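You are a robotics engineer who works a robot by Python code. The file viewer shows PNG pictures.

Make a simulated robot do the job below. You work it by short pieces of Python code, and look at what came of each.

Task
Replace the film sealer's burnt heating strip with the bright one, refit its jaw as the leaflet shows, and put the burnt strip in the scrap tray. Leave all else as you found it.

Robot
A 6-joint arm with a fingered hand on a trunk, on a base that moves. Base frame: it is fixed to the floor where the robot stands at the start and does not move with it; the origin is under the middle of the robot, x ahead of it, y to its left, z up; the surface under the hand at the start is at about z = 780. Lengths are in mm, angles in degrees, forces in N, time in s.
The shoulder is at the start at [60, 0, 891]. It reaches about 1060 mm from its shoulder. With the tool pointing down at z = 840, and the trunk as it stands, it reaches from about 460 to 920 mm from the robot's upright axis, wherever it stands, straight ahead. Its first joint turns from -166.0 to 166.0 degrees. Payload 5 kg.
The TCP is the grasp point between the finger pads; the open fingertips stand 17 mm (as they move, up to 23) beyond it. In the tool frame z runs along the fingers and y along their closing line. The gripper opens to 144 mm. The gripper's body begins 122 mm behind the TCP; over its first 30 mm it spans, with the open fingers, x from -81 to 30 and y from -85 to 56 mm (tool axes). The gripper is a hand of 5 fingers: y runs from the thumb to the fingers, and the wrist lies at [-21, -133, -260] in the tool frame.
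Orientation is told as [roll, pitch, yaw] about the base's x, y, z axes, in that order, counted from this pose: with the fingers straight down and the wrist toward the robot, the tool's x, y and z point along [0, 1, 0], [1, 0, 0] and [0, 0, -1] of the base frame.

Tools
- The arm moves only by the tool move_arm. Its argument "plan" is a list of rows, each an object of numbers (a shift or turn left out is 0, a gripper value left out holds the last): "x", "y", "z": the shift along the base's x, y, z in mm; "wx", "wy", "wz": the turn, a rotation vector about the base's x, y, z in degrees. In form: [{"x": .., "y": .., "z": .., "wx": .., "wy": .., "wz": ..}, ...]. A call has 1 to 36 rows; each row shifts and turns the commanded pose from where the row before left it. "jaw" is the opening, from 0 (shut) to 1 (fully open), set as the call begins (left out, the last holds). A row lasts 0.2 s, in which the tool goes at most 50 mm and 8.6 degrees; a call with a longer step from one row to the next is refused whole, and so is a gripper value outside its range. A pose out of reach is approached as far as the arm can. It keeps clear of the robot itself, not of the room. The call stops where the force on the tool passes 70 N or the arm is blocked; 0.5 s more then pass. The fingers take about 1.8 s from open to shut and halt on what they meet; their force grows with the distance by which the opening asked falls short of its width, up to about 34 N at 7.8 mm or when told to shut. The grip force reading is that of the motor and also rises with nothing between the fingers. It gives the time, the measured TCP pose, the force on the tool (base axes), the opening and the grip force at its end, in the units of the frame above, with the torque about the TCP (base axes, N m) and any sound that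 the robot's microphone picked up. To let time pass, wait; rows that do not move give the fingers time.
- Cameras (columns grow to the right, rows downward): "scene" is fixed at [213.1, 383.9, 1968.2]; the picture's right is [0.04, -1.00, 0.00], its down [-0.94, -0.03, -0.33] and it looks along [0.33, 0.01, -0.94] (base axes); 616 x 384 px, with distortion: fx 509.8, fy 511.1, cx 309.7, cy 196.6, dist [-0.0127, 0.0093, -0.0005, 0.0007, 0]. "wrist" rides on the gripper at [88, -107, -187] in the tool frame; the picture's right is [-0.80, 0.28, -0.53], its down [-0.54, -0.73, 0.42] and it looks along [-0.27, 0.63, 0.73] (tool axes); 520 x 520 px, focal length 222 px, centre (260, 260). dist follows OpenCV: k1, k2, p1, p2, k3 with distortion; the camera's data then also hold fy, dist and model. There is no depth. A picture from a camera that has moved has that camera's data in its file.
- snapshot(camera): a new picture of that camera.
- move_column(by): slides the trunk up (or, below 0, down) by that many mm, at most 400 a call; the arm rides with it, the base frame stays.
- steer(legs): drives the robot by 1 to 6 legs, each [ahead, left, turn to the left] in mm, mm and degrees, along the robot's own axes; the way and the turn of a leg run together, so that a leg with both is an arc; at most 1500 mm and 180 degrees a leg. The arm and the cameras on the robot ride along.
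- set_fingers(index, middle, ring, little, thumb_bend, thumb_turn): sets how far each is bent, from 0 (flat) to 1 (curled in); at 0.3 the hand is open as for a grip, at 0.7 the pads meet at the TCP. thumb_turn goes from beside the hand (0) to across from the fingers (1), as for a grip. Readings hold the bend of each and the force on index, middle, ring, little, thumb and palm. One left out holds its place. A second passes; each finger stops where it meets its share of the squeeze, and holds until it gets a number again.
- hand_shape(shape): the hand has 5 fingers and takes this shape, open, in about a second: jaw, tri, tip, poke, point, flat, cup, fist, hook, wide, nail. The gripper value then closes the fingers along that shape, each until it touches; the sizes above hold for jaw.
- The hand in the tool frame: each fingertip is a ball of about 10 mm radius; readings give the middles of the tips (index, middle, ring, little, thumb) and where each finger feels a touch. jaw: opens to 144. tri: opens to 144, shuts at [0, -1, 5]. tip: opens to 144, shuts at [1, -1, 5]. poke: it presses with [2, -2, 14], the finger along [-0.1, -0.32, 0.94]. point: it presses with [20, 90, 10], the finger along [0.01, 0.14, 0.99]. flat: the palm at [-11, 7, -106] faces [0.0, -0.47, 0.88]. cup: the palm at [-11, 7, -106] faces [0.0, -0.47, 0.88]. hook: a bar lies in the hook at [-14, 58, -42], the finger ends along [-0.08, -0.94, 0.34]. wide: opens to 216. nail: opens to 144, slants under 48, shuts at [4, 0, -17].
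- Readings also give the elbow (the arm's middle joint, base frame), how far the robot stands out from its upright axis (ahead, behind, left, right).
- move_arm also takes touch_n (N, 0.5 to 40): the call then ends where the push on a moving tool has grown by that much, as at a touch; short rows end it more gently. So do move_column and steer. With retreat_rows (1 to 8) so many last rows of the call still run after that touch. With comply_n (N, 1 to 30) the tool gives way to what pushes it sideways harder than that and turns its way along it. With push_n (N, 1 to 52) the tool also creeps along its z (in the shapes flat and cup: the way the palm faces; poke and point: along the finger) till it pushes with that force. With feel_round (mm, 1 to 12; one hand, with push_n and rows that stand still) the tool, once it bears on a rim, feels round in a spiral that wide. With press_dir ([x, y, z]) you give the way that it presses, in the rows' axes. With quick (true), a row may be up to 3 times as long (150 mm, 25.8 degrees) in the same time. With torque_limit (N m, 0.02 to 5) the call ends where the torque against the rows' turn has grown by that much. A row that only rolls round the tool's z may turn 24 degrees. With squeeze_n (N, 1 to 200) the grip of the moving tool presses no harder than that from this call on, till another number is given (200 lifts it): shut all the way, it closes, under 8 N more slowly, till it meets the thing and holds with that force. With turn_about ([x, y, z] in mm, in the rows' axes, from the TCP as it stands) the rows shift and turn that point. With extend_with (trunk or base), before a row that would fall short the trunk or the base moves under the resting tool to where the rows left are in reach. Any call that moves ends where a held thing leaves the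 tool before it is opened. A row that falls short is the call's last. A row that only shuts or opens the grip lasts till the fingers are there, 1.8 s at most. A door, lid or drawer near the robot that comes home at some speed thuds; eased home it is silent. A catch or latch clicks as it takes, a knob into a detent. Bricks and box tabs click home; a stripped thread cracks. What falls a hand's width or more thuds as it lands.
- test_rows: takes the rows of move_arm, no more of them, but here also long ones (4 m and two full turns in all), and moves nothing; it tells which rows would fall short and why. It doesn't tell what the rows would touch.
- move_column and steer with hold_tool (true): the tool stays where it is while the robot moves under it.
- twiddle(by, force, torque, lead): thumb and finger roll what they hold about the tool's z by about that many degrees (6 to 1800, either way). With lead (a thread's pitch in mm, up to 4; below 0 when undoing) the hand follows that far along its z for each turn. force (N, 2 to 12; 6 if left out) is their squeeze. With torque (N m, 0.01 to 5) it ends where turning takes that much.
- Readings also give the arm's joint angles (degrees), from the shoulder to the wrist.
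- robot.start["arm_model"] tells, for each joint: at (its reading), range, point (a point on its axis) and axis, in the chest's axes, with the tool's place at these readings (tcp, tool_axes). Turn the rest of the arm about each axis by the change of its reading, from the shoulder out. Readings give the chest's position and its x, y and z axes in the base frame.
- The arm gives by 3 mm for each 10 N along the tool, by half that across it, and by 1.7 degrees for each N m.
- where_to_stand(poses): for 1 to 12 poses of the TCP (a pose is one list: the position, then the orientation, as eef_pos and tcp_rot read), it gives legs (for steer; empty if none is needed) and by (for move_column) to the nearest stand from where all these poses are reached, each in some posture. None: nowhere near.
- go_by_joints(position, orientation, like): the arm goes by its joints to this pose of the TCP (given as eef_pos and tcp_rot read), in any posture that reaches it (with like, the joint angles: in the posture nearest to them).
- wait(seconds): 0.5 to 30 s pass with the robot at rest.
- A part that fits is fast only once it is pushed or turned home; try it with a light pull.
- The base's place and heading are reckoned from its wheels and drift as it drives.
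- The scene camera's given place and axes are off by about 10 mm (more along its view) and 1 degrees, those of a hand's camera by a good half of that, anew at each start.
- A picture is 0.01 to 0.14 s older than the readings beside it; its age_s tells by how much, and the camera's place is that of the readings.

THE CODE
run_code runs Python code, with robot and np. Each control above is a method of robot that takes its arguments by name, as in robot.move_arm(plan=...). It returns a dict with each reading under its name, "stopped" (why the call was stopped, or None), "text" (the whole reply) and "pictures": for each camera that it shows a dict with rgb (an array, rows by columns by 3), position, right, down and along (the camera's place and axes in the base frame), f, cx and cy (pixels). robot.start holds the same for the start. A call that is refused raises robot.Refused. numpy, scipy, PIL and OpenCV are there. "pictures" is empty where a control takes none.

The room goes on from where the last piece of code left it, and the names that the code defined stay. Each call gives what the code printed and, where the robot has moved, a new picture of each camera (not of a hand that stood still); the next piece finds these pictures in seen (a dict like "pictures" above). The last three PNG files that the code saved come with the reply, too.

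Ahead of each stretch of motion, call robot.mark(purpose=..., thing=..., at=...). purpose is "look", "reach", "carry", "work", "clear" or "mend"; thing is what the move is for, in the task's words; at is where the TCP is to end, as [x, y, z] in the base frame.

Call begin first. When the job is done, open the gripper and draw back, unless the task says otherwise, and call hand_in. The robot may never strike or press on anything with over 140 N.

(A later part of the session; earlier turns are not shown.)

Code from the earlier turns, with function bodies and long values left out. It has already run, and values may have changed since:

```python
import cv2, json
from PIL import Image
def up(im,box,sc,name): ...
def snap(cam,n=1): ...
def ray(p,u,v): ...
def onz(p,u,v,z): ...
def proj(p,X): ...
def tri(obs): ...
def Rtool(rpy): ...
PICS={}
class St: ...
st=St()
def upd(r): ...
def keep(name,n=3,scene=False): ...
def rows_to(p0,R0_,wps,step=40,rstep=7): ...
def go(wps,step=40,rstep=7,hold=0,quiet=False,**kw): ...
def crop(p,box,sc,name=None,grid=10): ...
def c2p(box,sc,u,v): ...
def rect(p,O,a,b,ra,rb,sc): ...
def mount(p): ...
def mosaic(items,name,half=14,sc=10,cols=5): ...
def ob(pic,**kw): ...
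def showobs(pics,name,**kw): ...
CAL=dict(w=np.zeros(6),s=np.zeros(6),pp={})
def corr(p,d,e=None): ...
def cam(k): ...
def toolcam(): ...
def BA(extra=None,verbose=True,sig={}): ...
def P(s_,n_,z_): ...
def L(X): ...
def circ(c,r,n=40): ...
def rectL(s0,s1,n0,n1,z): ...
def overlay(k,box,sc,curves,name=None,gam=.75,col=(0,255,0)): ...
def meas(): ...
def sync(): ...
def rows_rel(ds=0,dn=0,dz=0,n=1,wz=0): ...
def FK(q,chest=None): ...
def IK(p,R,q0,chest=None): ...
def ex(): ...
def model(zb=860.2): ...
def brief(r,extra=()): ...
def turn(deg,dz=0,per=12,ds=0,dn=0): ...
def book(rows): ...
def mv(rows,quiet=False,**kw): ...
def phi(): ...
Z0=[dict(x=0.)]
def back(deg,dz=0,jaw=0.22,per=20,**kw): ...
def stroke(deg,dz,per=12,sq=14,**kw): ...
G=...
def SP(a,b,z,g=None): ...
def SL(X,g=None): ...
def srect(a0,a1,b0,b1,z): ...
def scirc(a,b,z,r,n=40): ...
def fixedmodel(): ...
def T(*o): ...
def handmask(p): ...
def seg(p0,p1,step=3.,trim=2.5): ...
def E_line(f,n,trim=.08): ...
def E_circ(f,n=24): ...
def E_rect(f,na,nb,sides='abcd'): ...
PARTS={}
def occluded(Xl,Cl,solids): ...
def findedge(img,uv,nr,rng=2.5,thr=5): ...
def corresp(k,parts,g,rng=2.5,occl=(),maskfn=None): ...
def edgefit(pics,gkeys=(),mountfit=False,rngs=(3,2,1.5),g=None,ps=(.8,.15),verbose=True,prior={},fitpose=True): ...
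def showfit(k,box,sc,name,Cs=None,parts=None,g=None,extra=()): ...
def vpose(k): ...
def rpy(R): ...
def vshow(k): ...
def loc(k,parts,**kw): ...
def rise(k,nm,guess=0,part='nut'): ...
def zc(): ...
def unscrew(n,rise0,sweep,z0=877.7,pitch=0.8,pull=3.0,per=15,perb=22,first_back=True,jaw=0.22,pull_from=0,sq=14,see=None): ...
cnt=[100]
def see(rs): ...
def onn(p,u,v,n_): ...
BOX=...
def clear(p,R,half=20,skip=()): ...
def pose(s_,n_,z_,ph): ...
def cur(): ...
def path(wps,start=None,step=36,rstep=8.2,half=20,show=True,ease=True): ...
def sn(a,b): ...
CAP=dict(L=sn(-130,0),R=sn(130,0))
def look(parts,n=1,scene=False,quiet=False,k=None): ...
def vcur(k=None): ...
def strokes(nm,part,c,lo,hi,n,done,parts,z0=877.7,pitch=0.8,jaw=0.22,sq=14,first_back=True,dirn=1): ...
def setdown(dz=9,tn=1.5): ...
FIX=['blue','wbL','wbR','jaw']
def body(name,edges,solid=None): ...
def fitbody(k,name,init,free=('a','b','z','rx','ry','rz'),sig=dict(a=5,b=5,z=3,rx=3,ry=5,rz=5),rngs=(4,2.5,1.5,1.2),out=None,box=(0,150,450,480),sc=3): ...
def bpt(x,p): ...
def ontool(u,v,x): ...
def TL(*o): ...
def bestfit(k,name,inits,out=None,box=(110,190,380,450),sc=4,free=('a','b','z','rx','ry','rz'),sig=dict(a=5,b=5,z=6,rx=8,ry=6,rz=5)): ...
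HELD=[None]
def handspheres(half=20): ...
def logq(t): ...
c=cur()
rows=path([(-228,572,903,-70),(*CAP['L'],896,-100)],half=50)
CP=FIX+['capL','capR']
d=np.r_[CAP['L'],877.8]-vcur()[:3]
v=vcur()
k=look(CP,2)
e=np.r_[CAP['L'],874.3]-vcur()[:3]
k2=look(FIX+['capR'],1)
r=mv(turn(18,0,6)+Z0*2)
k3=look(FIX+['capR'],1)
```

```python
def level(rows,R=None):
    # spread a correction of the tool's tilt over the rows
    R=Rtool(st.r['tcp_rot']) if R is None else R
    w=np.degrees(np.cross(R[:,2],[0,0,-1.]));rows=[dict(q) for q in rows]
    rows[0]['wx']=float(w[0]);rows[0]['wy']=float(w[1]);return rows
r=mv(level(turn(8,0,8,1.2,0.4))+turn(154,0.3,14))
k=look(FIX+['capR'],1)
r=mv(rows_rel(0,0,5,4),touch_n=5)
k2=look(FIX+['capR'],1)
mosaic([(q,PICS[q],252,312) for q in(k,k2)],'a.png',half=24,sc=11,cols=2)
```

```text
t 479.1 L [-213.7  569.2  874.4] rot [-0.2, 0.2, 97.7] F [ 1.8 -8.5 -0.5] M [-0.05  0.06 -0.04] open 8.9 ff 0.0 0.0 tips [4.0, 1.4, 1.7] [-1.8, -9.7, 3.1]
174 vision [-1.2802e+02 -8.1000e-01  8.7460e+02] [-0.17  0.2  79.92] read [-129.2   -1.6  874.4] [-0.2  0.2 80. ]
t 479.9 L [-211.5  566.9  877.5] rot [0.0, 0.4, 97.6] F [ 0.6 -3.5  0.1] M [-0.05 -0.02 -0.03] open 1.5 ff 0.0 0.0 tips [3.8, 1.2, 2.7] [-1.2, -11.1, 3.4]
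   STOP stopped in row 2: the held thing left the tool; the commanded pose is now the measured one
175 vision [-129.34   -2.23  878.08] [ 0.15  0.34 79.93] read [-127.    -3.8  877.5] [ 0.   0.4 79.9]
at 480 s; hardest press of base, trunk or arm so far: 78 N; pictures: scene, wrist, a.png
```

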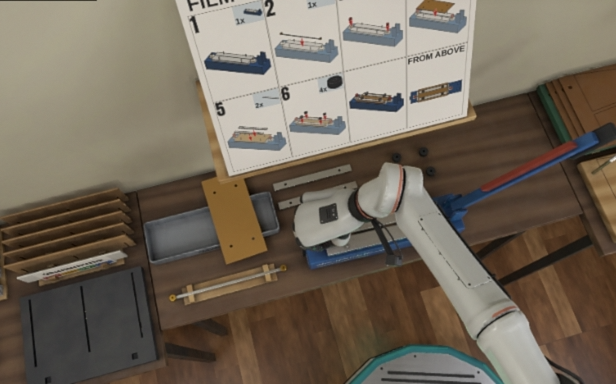

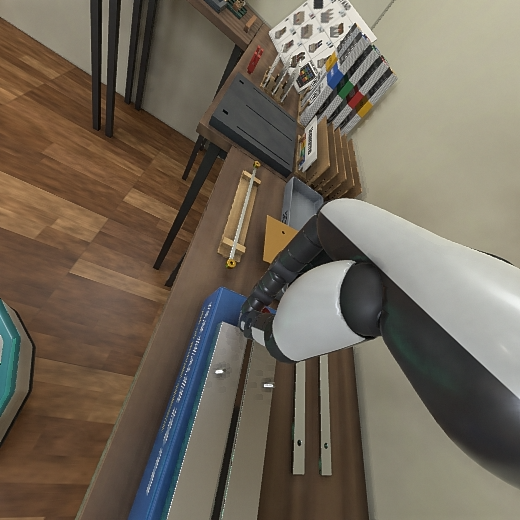

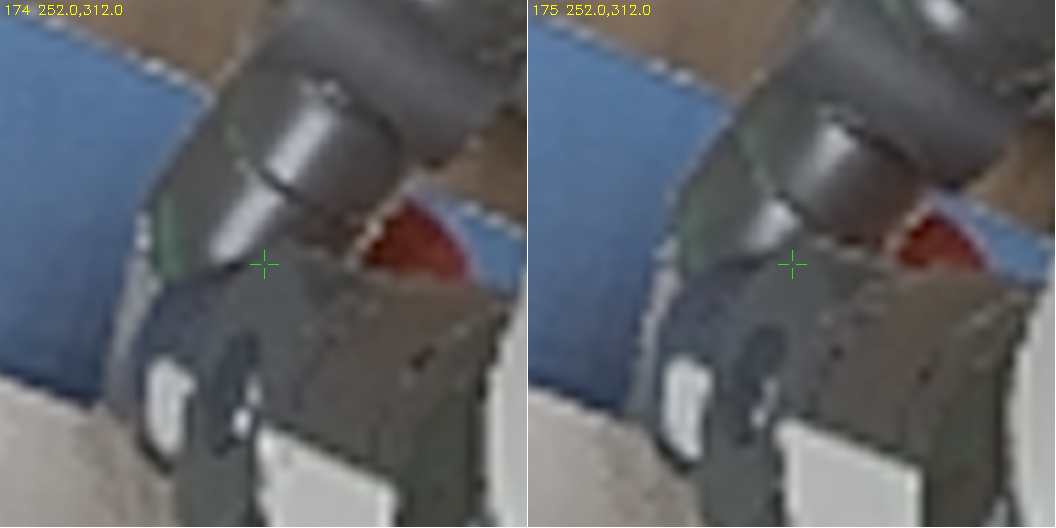

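```python
keep('m1',3,True)
a=crop(PICS['Sc2'],(290,180,480,285),7);b=overlay('Sm1',(290,180,480,285),7,fixedmodel()[:4])
Image.fromarray(np.vstack([overlay('S167',(290,180,480,285),7,fixedmodel()[:4]),b])).save('a.png')
overlay('m1',(120,270,340,520),5,fixedmodel()[:4],'b.png');
```

```text
at 480 s; hardest press of base, trunk or arm so far: 78 N; pictures: a.png, b.png
```

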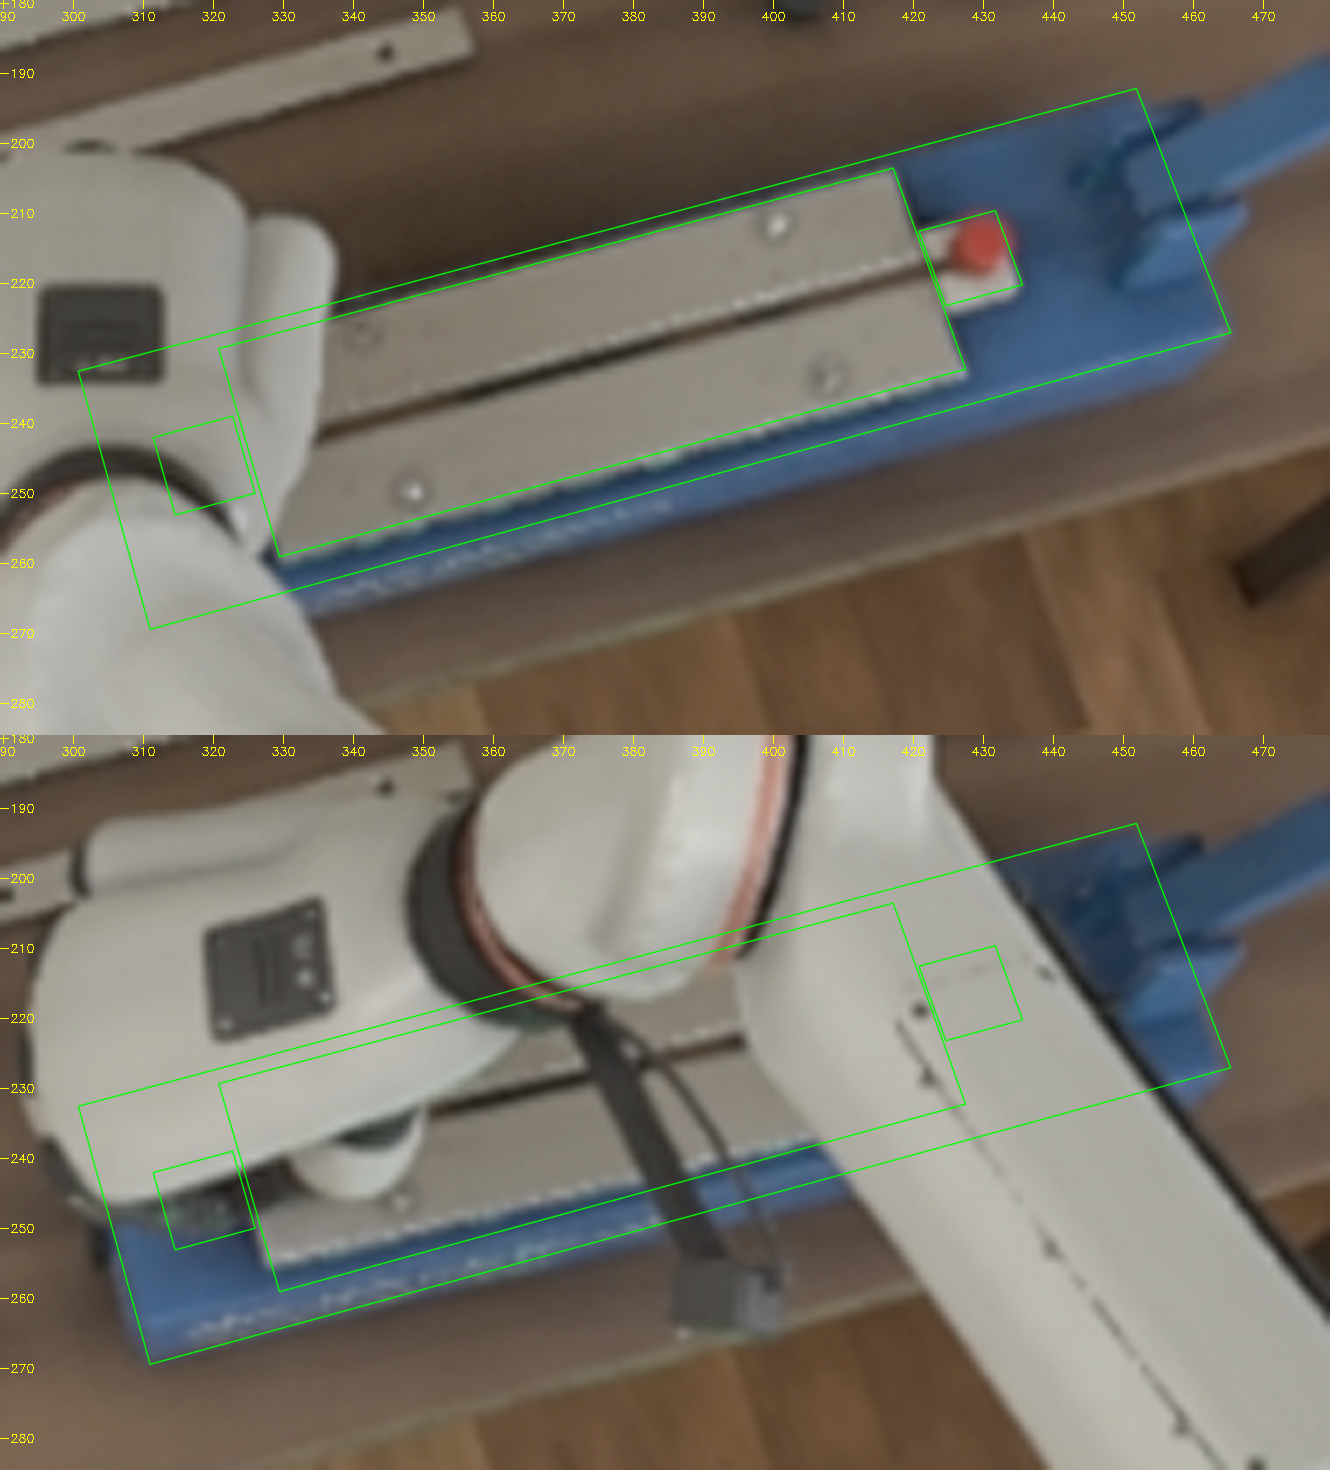

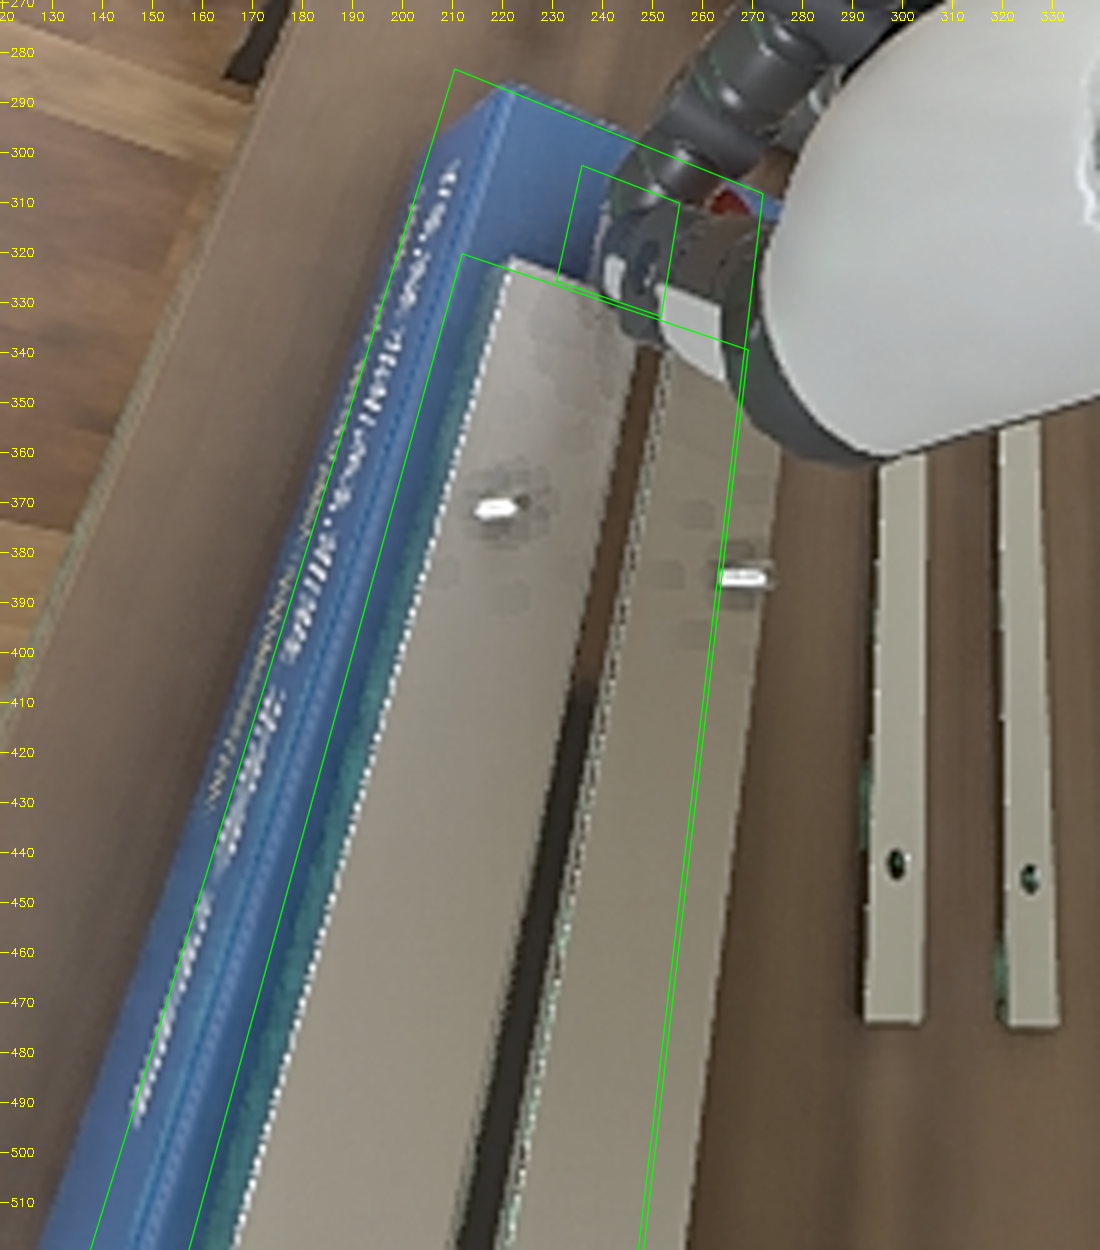

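```python
G_old=dict(G); SEAL=[dict(cs=G['cs'],cn=G['cn'],rot=G['rot'])]
G.update(cn=G['cn']+6.3,rot=G['rot']-2.0)
G.update(grW=4.5)
PARTS['groove']=([E_line(lambda g:((-g['jA'],-g['grW'],g['jZ']),(g['jA'],-g['grW'],g['jZ'])),30,.03),E_line(lambda g:((-g['jA'],g['grW'],g['jZ']),(g['jA'],g['grW'],g['jZ'])),30,.03)],lambda g:[])
for q in('174','175','m1'): CAL['pp'][q]=np.zeros(6)
C=edgefit({'175':FIX,'m1':FIX},gkeys=['cs','cn','rot'],fitpose=False,rngs=(5,4,2.5,1.5))
showfit('m1',(120,270,340,520),5,'b.png',C,extra=[scirc(-130,0,876.2,8.7)])
overlay('Sm1',(290,180,480,285),7,fixedmodel()[:4],'a.png')
CAP=dict(L=sn(-130,0),R=sn(130,0));print(CAP)
```

```text
{'cs': (np.float64(-86.28), np.float64(0.2)), 'cn': (np.float64(577.67), np.float64(0.08)), 'rot': (np.float64(-1.62), np.float64(0.08))}
175 n 65 mad 0.09 [0. 0. 0. 0. 0. 0.]
m1 n 63 mad 0.09 [0. 0. 0. 0. 0. 0.]
{'L': array([-216.22304268,  581.35644751]), 'R': array([ 43.67247849, 573.98636745])}
at 480 s; hardest press of base, trunk or arm so far: 78 N; pictures: b.png, a.png
```

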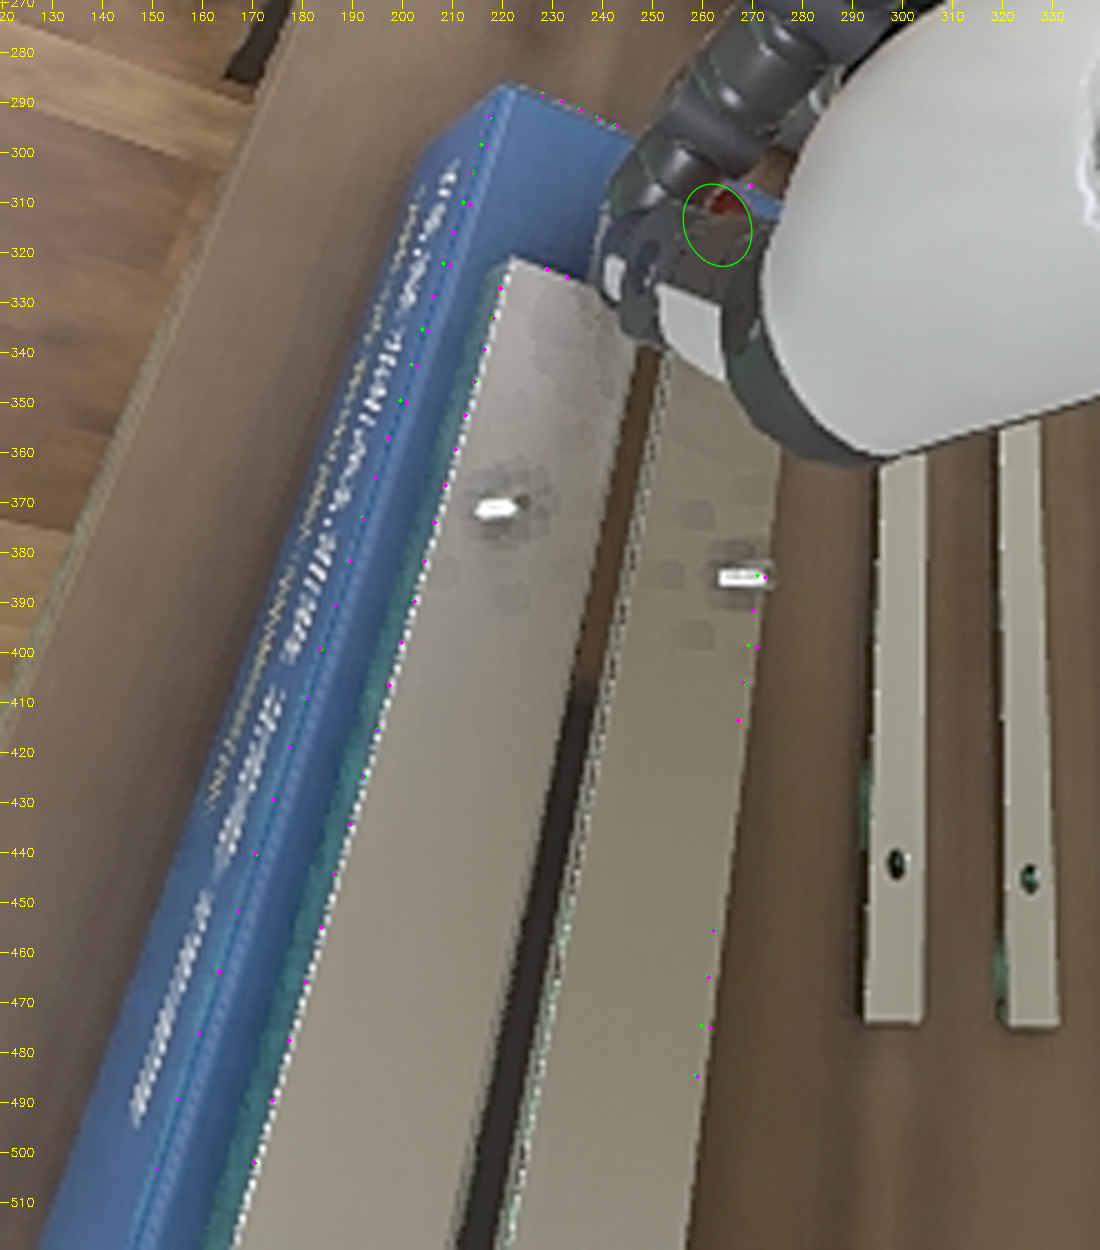

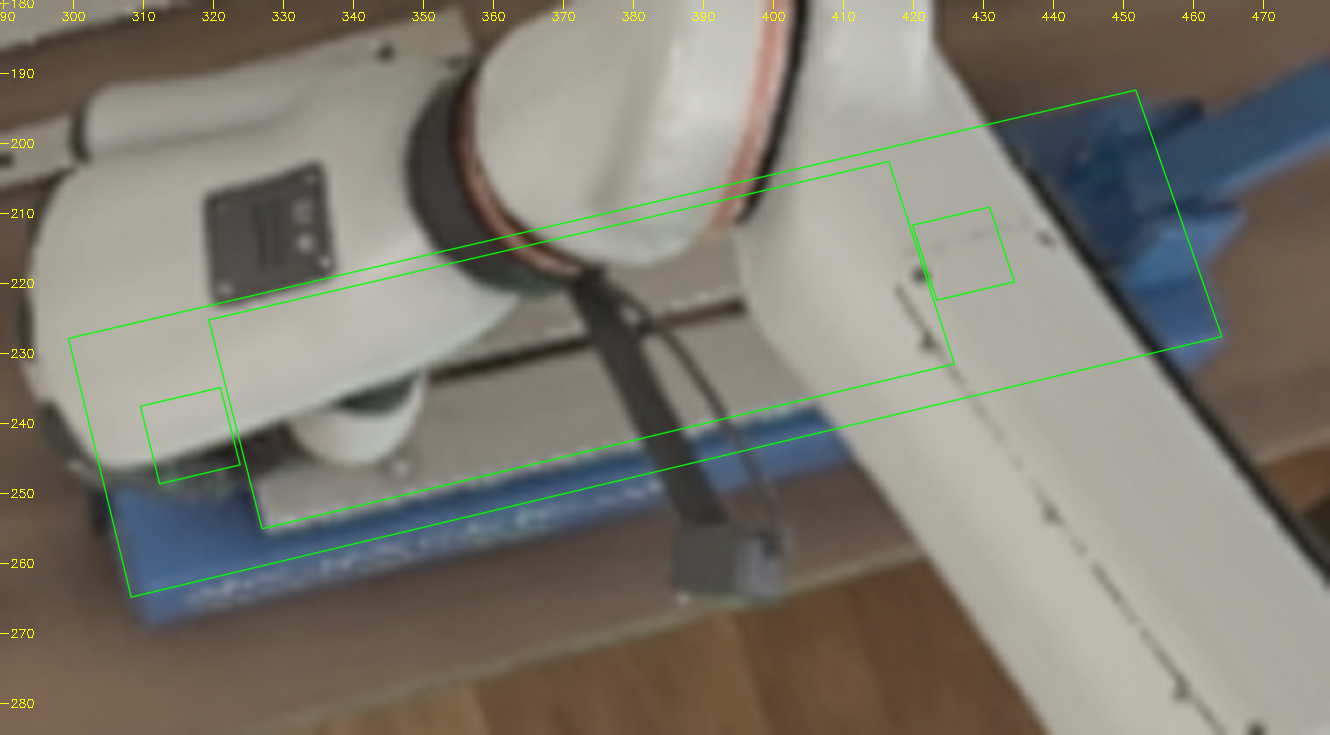

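```python
keep('m2',4,True)
Image.fromarray(cv2.resize(PICS['m2']['rgb'],None,fx=2,fy=2,interpolation=cv2.INTER_CUBIC)).save('/tmp/w.png')
Image.fromarray(cv2.resize(PICS['Sm2']['rgb'],None,fx=2,fy=2,interpolation=cv2.INTER_CUBIC)).save('/tmp/s.png')
brief(st.r)
```

```text
t 479.9 L [-211.5  566.9  877.5] rot [0.0, 0.4, 97.6] F [ 0.6 -3.5  0.1] M [-0.05 -0.02 -0.03] open 1.5 ff 0.0 0.0 tips [3.8, 1.2, 2.7] [-1.2, -11.1, 3.4]
   STOP stopped in row 2: the held thing left the tool; the commanded pose is now the measured one
at 480 s; hardest press of base, trunk or arm so far: 78 N; pictures: w.png, s.png
```

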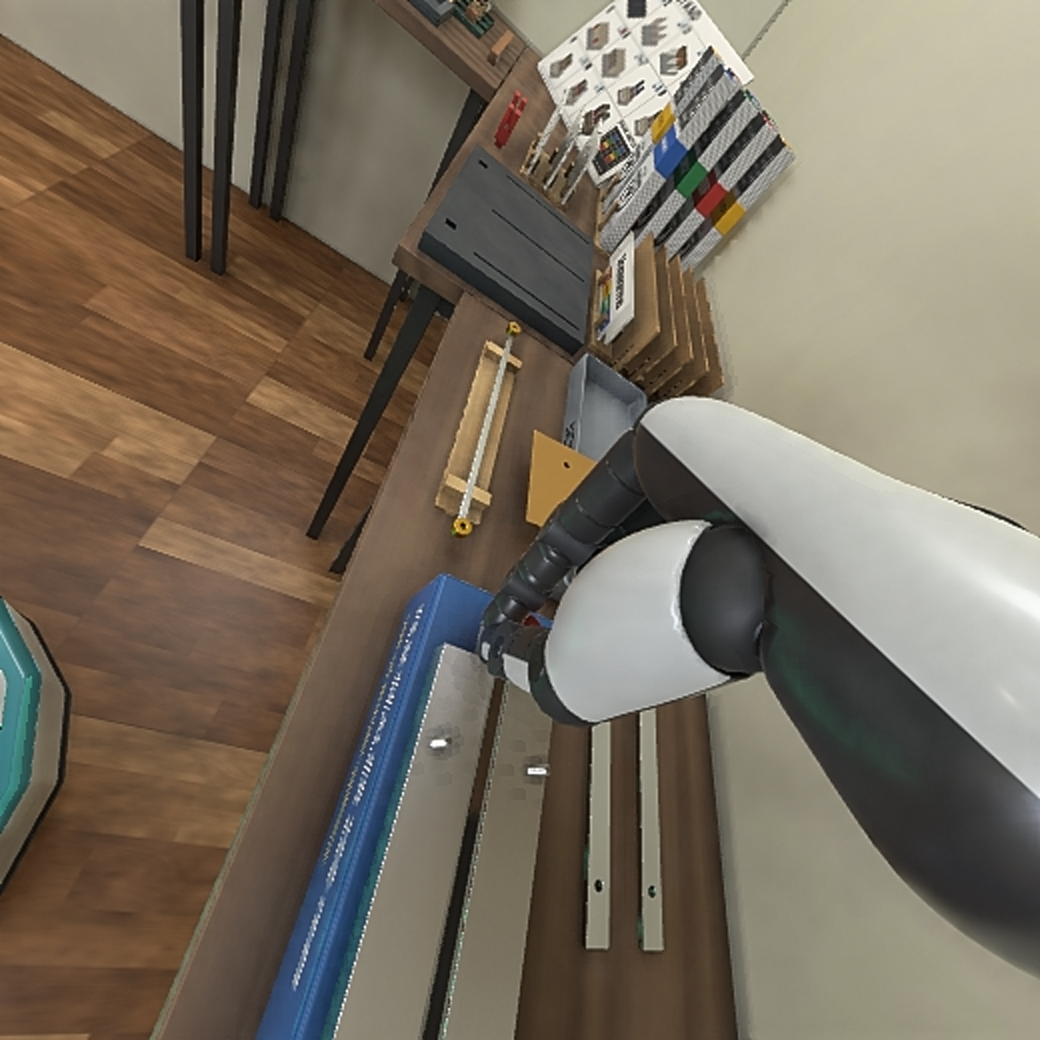

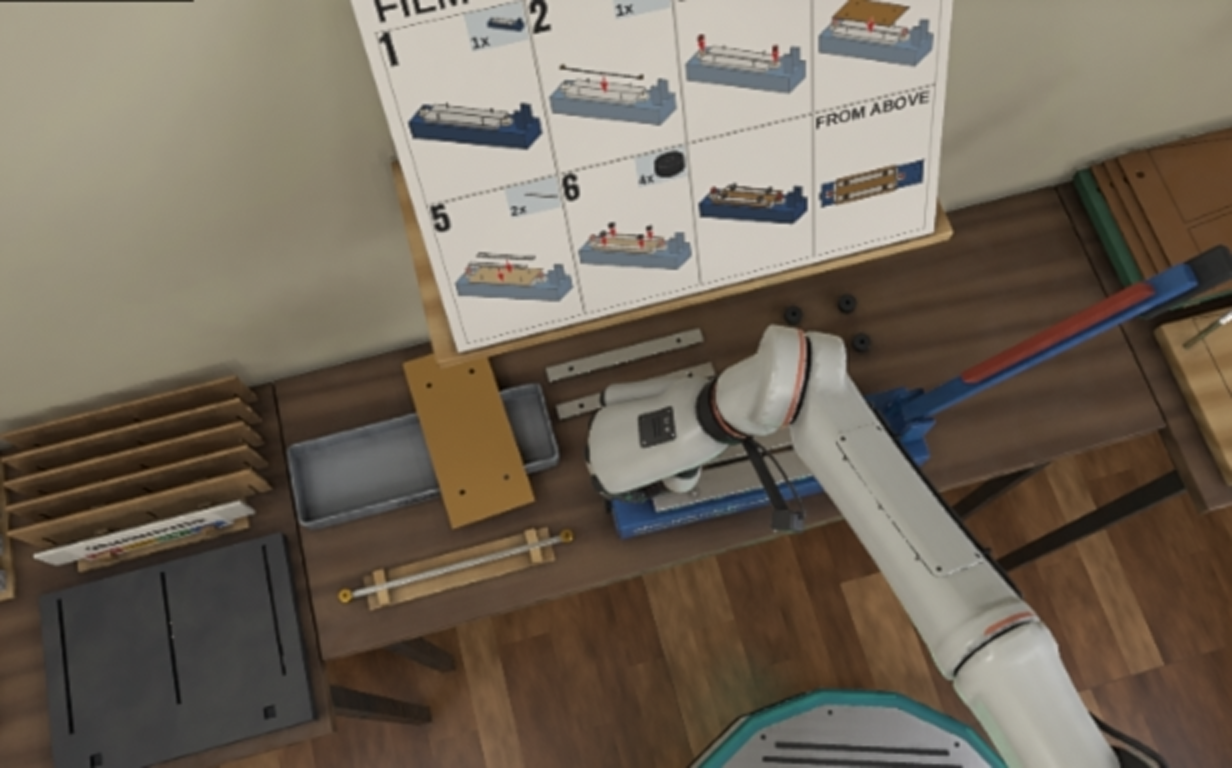

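```python
q=snap('scene',12)
a=crop(q,(195,0,480,90),5,grid=0)
b=crop(q,(335,0,410,55),16,grid=0)
Image.fromarray(a).save('/tmp/a.png');Image.fromarray(b).save('/tmp/b.png')
c=crop(q,(265,15,345,70),16,grid=0);Image.fromarray(c).save('/tmp/c.png')
print([k for k in PICS][:30])
```

```text
['0', 'S0', '1', 'S1', '2', 'S2', '3', '3b', '4', '5', '6', '7', '8', '9', '10', '11', '12', '13', '14', '101', '102', '103', '104', '15', '16', '17', '18', '19', '20', 'S20']
at 480 s; hardest press of base, trunk or arm so far: 78 N; pictures: a.png, b.png, c.png
```

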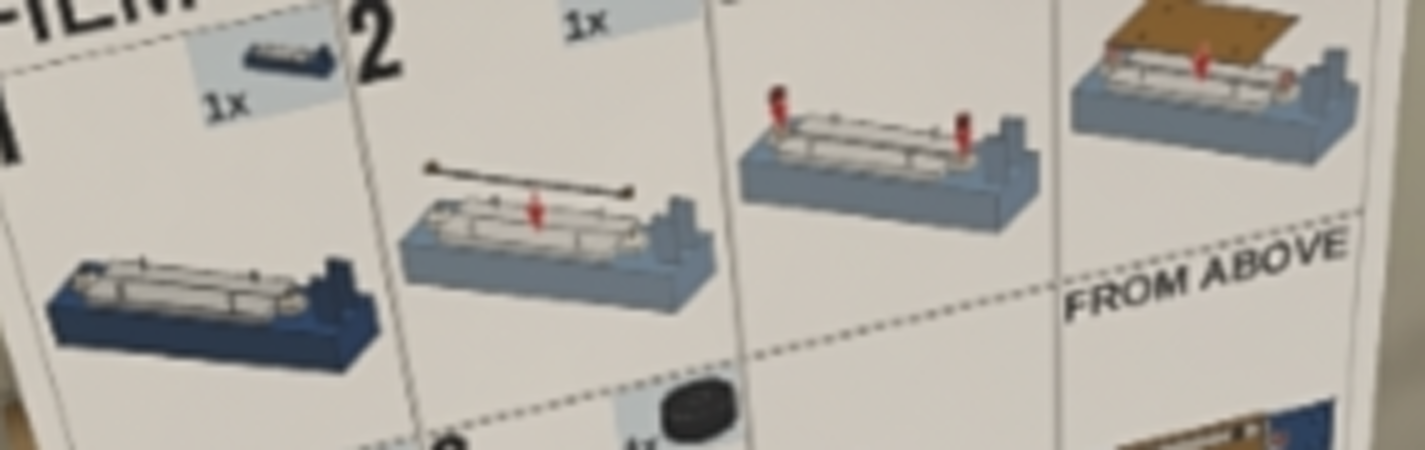

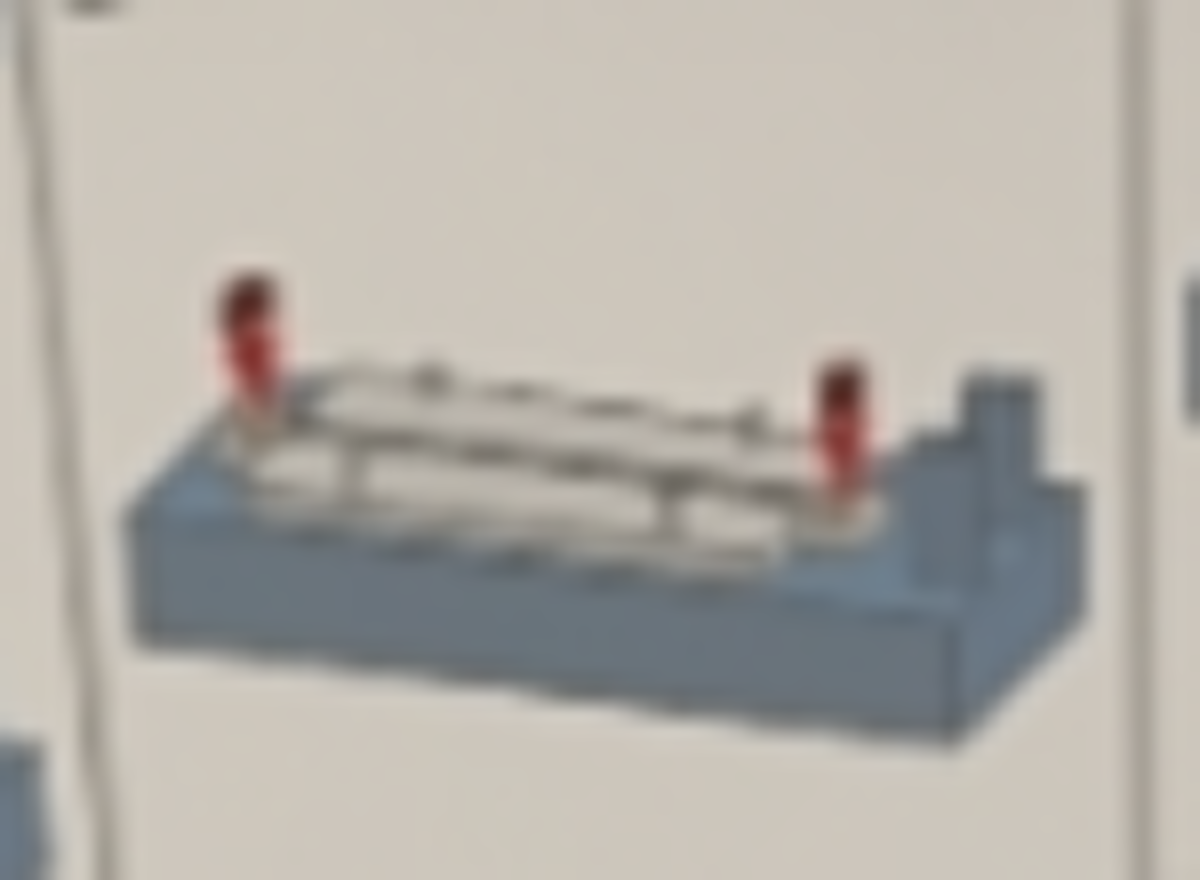

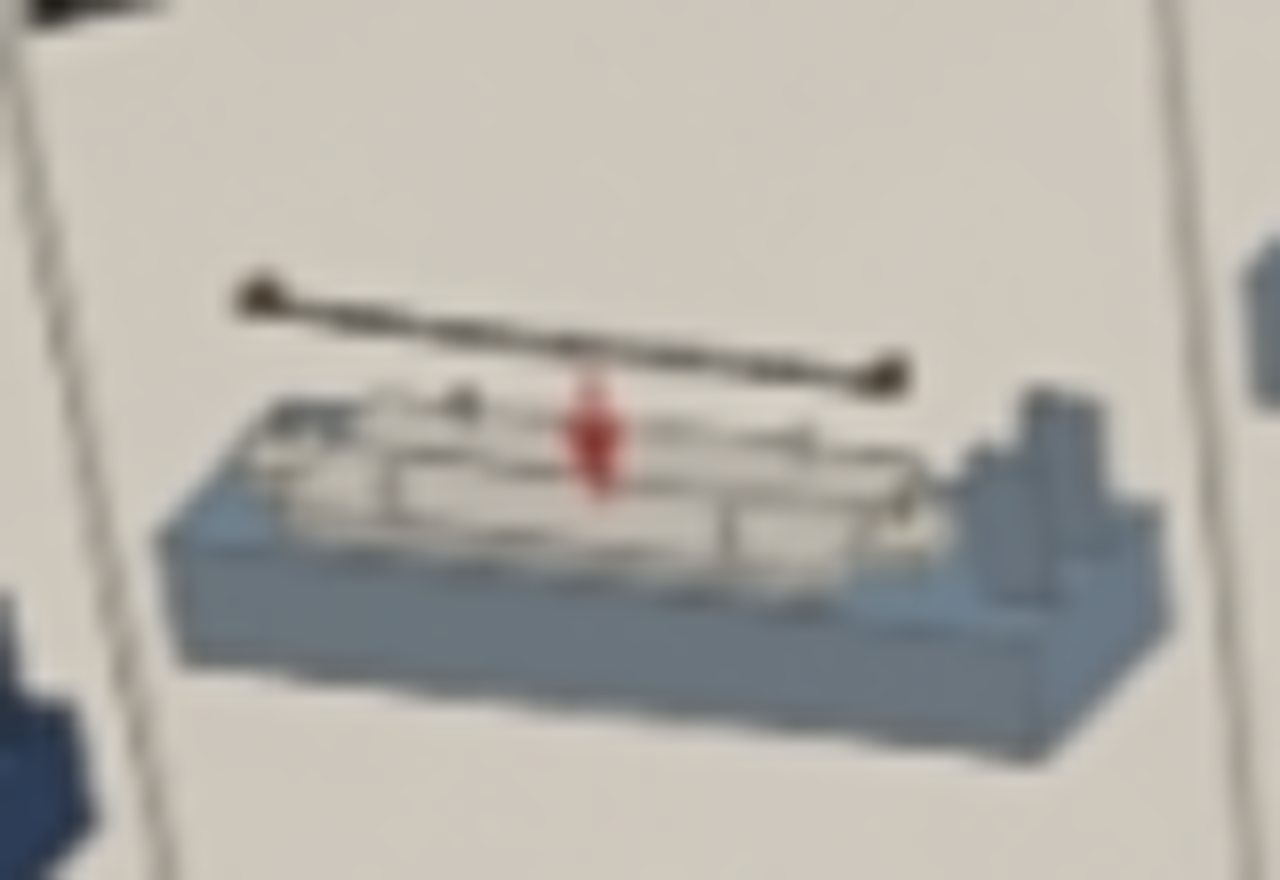

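```python
robot.mark(purpose='mend',thing='left red cap',at=P(*CAP['L'],875.5).round(1).tolist())
c=cur();print(c)
d=np.r_[CAP['L'],875.5]-c[:3]
rows=level(rows_rel(0,-1,0,1))+Z0+Z0+rows_rel(d[0],d[1]+1,d[2],3,wz=-18)+Z0
r=mv(rows,jaw=0.23,touch_n=6)
k=look(FIX+['capL'],3,True)
print(vcur())
Image.fromarray(cv2.resize(PICS[k]['rgb'],None,fx=2,fy=2,interpolation=cv2.INTER_CUBIC)).save('/tmp/w.png')
```

```text
[-211.50671213  566.94105578  877.5          79.85120098]
t 481.7 L [-217.9  583.   875.4] rot [-0.1, -0.2, 79.6] F [ 0.2 -1.   0. ] M [0.03 0.   0.01] open 35.0 ff 0.0 0.0 tips [0.3, 27.5, 6.1] [-0.2, -28.0, 3.6]
176 vision [-133.15    2.54  875.47] [ 4.00e-02 -2.90e-01  6.38e+01] read [-131.7    1.6  875.4] [-0.1 -0.2 63.7]
[-219.30312272  583.98579245  875.47328641   61.92694849]
at 482 s; hardest press of base, trunk or arm so far: 78 N; pictures: scene, wrist, w.png
```

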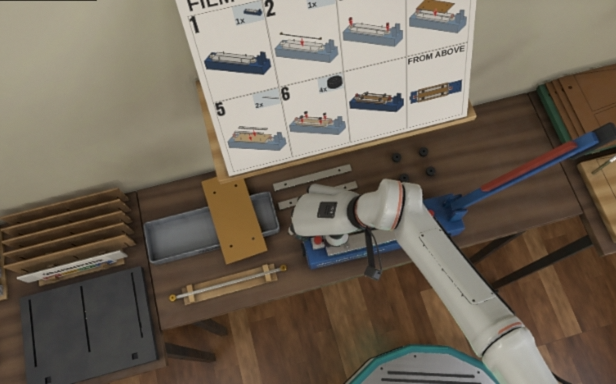

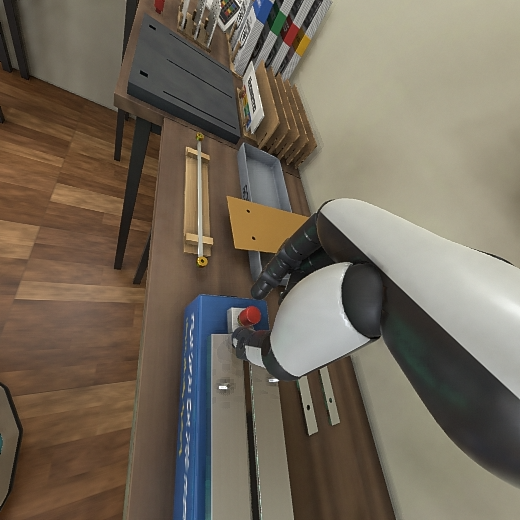

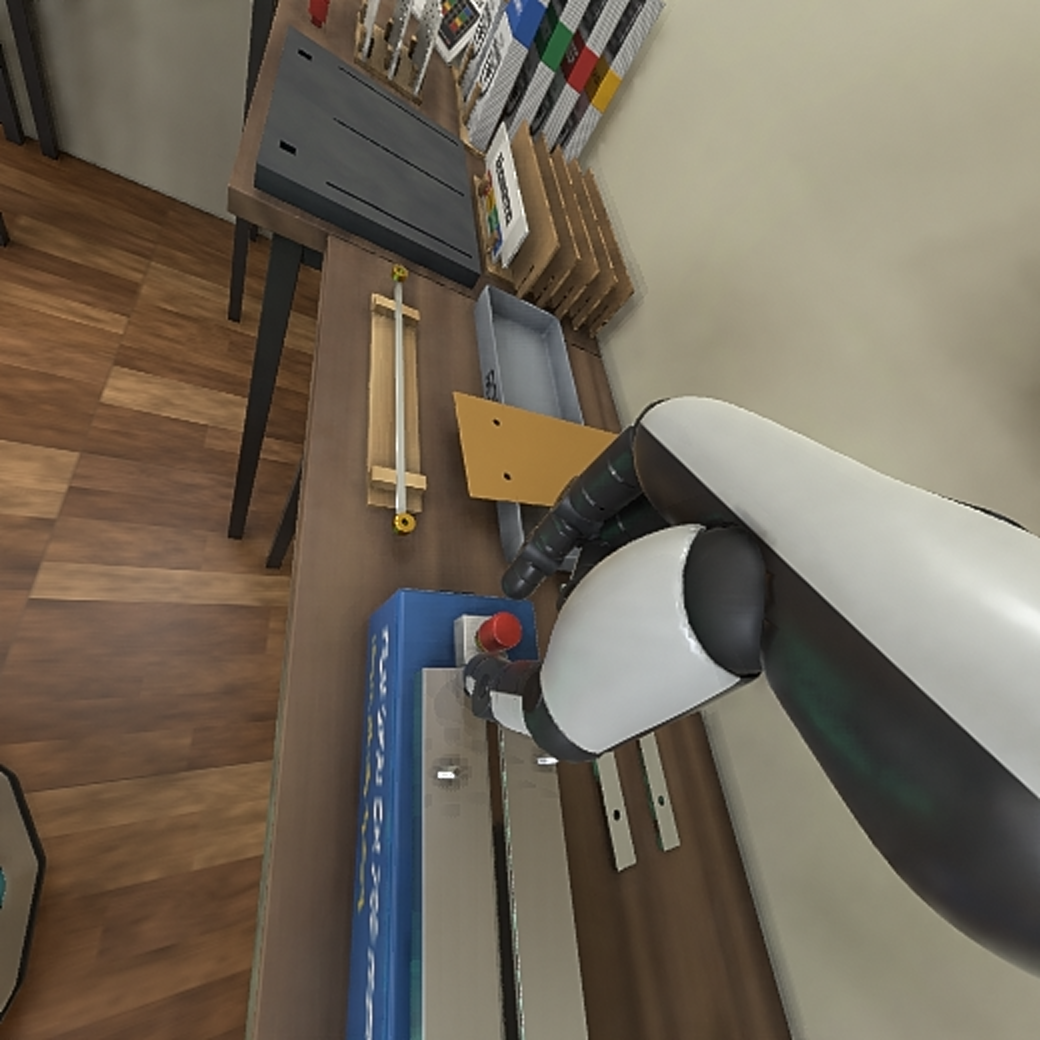

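```python
PICS['m2']['shape']='tip'
g=dict(G)
for kk in ['176','m2']: CAL['pp'][kk]=np.zeros(6)
C=edgefit({'176':FIX+['capL'],'m2':FIX},gkeys=['cs','cn','rot'],g=g,rngs=(4,2,1.5))
g2=dict(G)
C2=edgefit({'S176':FIX},gkeys=['cs','cn','rot'],g=g2,rngs=(3,2,1.5))
showfit('176',(160,270,340,520),5,'/tmp/a.png',C,g=g)
print(SP(-130.4,0,876,g), L(SP(-130.4,0,876,g)), vcur('176'))
```

```text
{'cs': (np.float64(-85.18), np.float64(0.61)), 'cn': (np.float64(577.72), np.float64(0.64)), 'rot': (np.float64(-2.36), np.float64(0.14))}
176 n 108 mad 0.43 [-0.4   0.34 -0.4   0.04  0.06 -0.  ]
m2 n 67 mad 0.48 [ 0.38 -0.27 -0.66  0.02  0.08  0.  ]
{'cs': (np.float64(-86.08), np.float64(0.33)), 'cn': (np.float64(575.14), np.float64(0.2)), 'rot': (np.float64(-1.7), np.float64(0.13))}
S176 n 141 mad 0.3 [0. 0. 0. 0. 0. 0.]
[491.30828669 380.83675058 876.        ] [-215.47121335  583.08886062  876.        ] [-218.45065929  583.94459928  875.81252379   61.84208257]
at 482 s; hardest press of base, trunk or arm so far: 78 N; pictures: a.png
```

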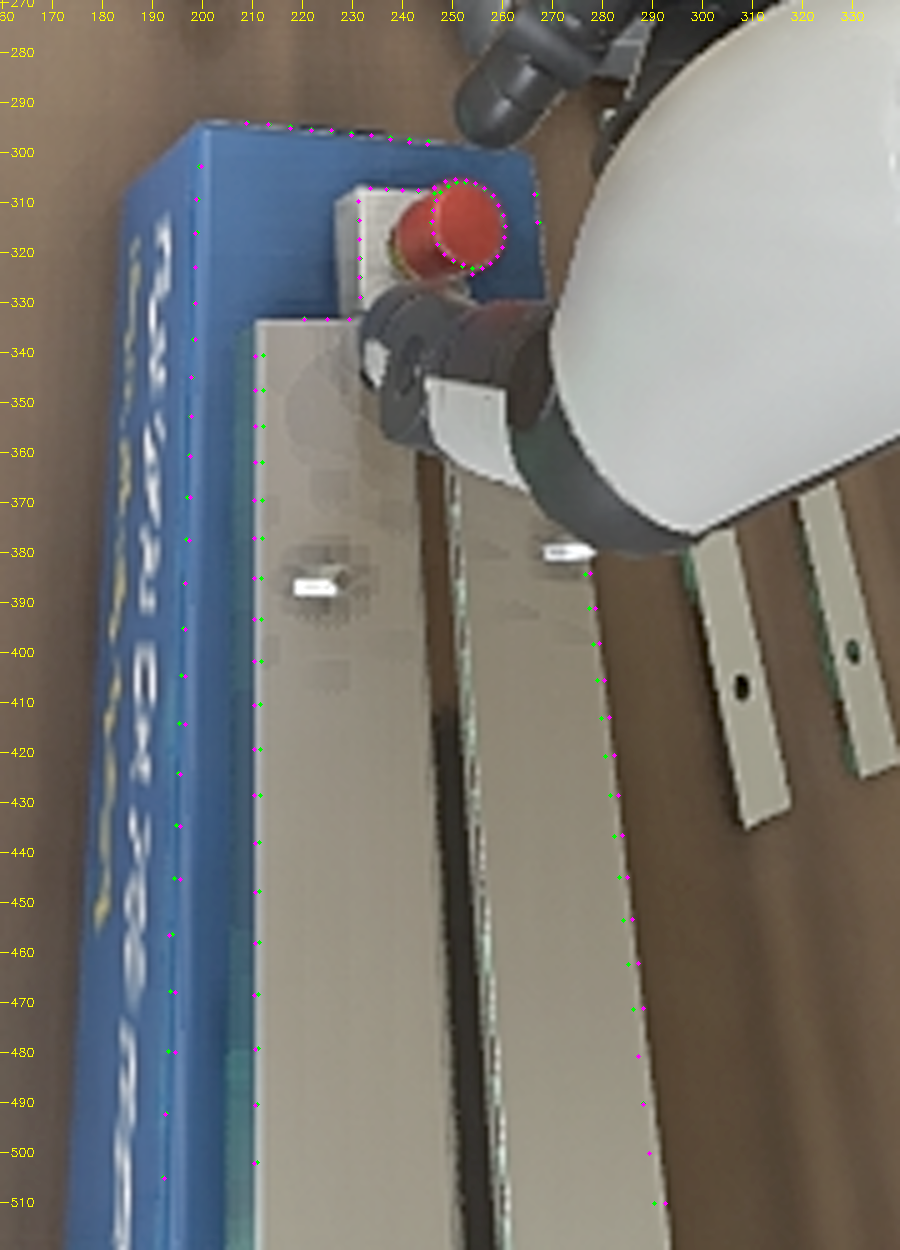

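```python
X=L(onz(cam('176'),253.3,314.8,876.2)); v=vcur('176'); print(X,v)
G.update(cs=g['cs'],cn=g['cn']-0.5,rot=-2.1)
d=X[:2]-v[:2]
robot.mark(purpose='work',thing='left red cap',at=P(X[0],X[1],895).round(1).tolist())
r=mv(rows_rel(d[0]*.85,d[1]*.85,0,1)+Z0*6,jaw=0,squeeze_n=16)
k=look(FIX,2)
r=mv(rows_rel(0,0,16,8),touch_n=12)
print(r['text'])
k=look(FIX,2)
Image.fromarray(np.hstack([crop(PICS[str(cnt[0]-1)],(200,260,310,380),6),crop(PICS[k],(200,260,310,380),6)])).save('/tmp/a.png')
```

```text
[-215.06561517  583.00592771  876.2       ] [-218.45065929  583.94459928  875.81252379   61.84208257]
t 483.5 L [-215.1  581.2  874.1] rot [-0.3, -0.2, 79.8] F [-0.5 -0.1  0.3] M [0.03 0.01 0.03] open 13.2 ff 14.7 13.5 tips [1.0, 14.6, 6.8] [0.7, -17.4, 4.4]
   + touch [[-0.2, 8.1, 3.4], None, None, None, [-1.0, -9.8, 4.2]]
177 vision [-1.3083e+02 -3.6000e-01  8.7426e+02] [ 3.00e-02 -2.50e-01  6.42e+01] read [-1.300e+02 -8.000e-01  8.741e+02] [-0.3 -0.2 64.4]
t 485.4 L [-214.6  581.3  889. ] rot [-0.3, -0.3, 79.8] F [-1.  -0.4 -1.1] M [-0.01 -0.01 -0.01] open 13.3 ff 13.9 13.8 tips [1.4, 15.9, 4.8] [0.7, -17.4, 4.4]
   + touch [[0.9, 7.3, 3.8], None, None, None, [-1.5, -9.8, 4.3]]
   + heard pop
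t: 485.4
eef_pos: [489.9, 379.5, 889.0]
tcp_rot: [-0.3, -0.3, 79.8]
wrist_force: [-0.7, 0.8, -1.1]
moment: [-0.01, 0.01, -0.01]
opening: 13.3
finger_force: 16.3
shape: tip
bend: [0.67, 1.0, 1.0, 1.0, 0.66, 1.0]
finger forces: [13.9, 0.1, 0.0, 0.0, 13.8, 0.0]
fingertips: [[1.4, 15.9, 4.8], [-12.5, -3.5, -83.4], [-35.8, -7.5, -93.0], [-51.6, -8.0, -100.2], [0.7, -17.4, 4.4]]
touch: [[0.9, 7.3, 3.8], -, -, -, [-1.5, -9.8, 4.3]]
joint angles: [-29.8, 7.5, 0.0, 100.0, 19.4, 61.1, -83.9]
elbow: [133.5, 43.5, 1238.4]
joints allow a turn about the tool's z of: [180.0, -70.0]
trunk travel left (down, up): [-300.0, 290.0]
robot x, y, heading: [3.4, 0.0, 0.1]
stands out: [581.0, 319.0, 439.0, 319.0]
chest position: [1.9, 0.7, 890.6]
chest axes: [[1.0, -0.0011, -0.0007], [0.0011, 1.0, -0.0012], [0.0007, 0.0012, 1.0]]
heard: pop
hardest press of base, trunk or arm so far: 78 N
stops so far: 1
178 vision [-1.3012e+02 -3.6000e-01  8.8964e+02] [-0.09 -0.38 64.16] read [-1.295e+02 -6.000e-01  8.890e+02] [-0.3 -0.3 64.4]
at 485 s; hardest press of base, trunk or arm so far: 78 N; pictures: scene, wrist, a.png
```

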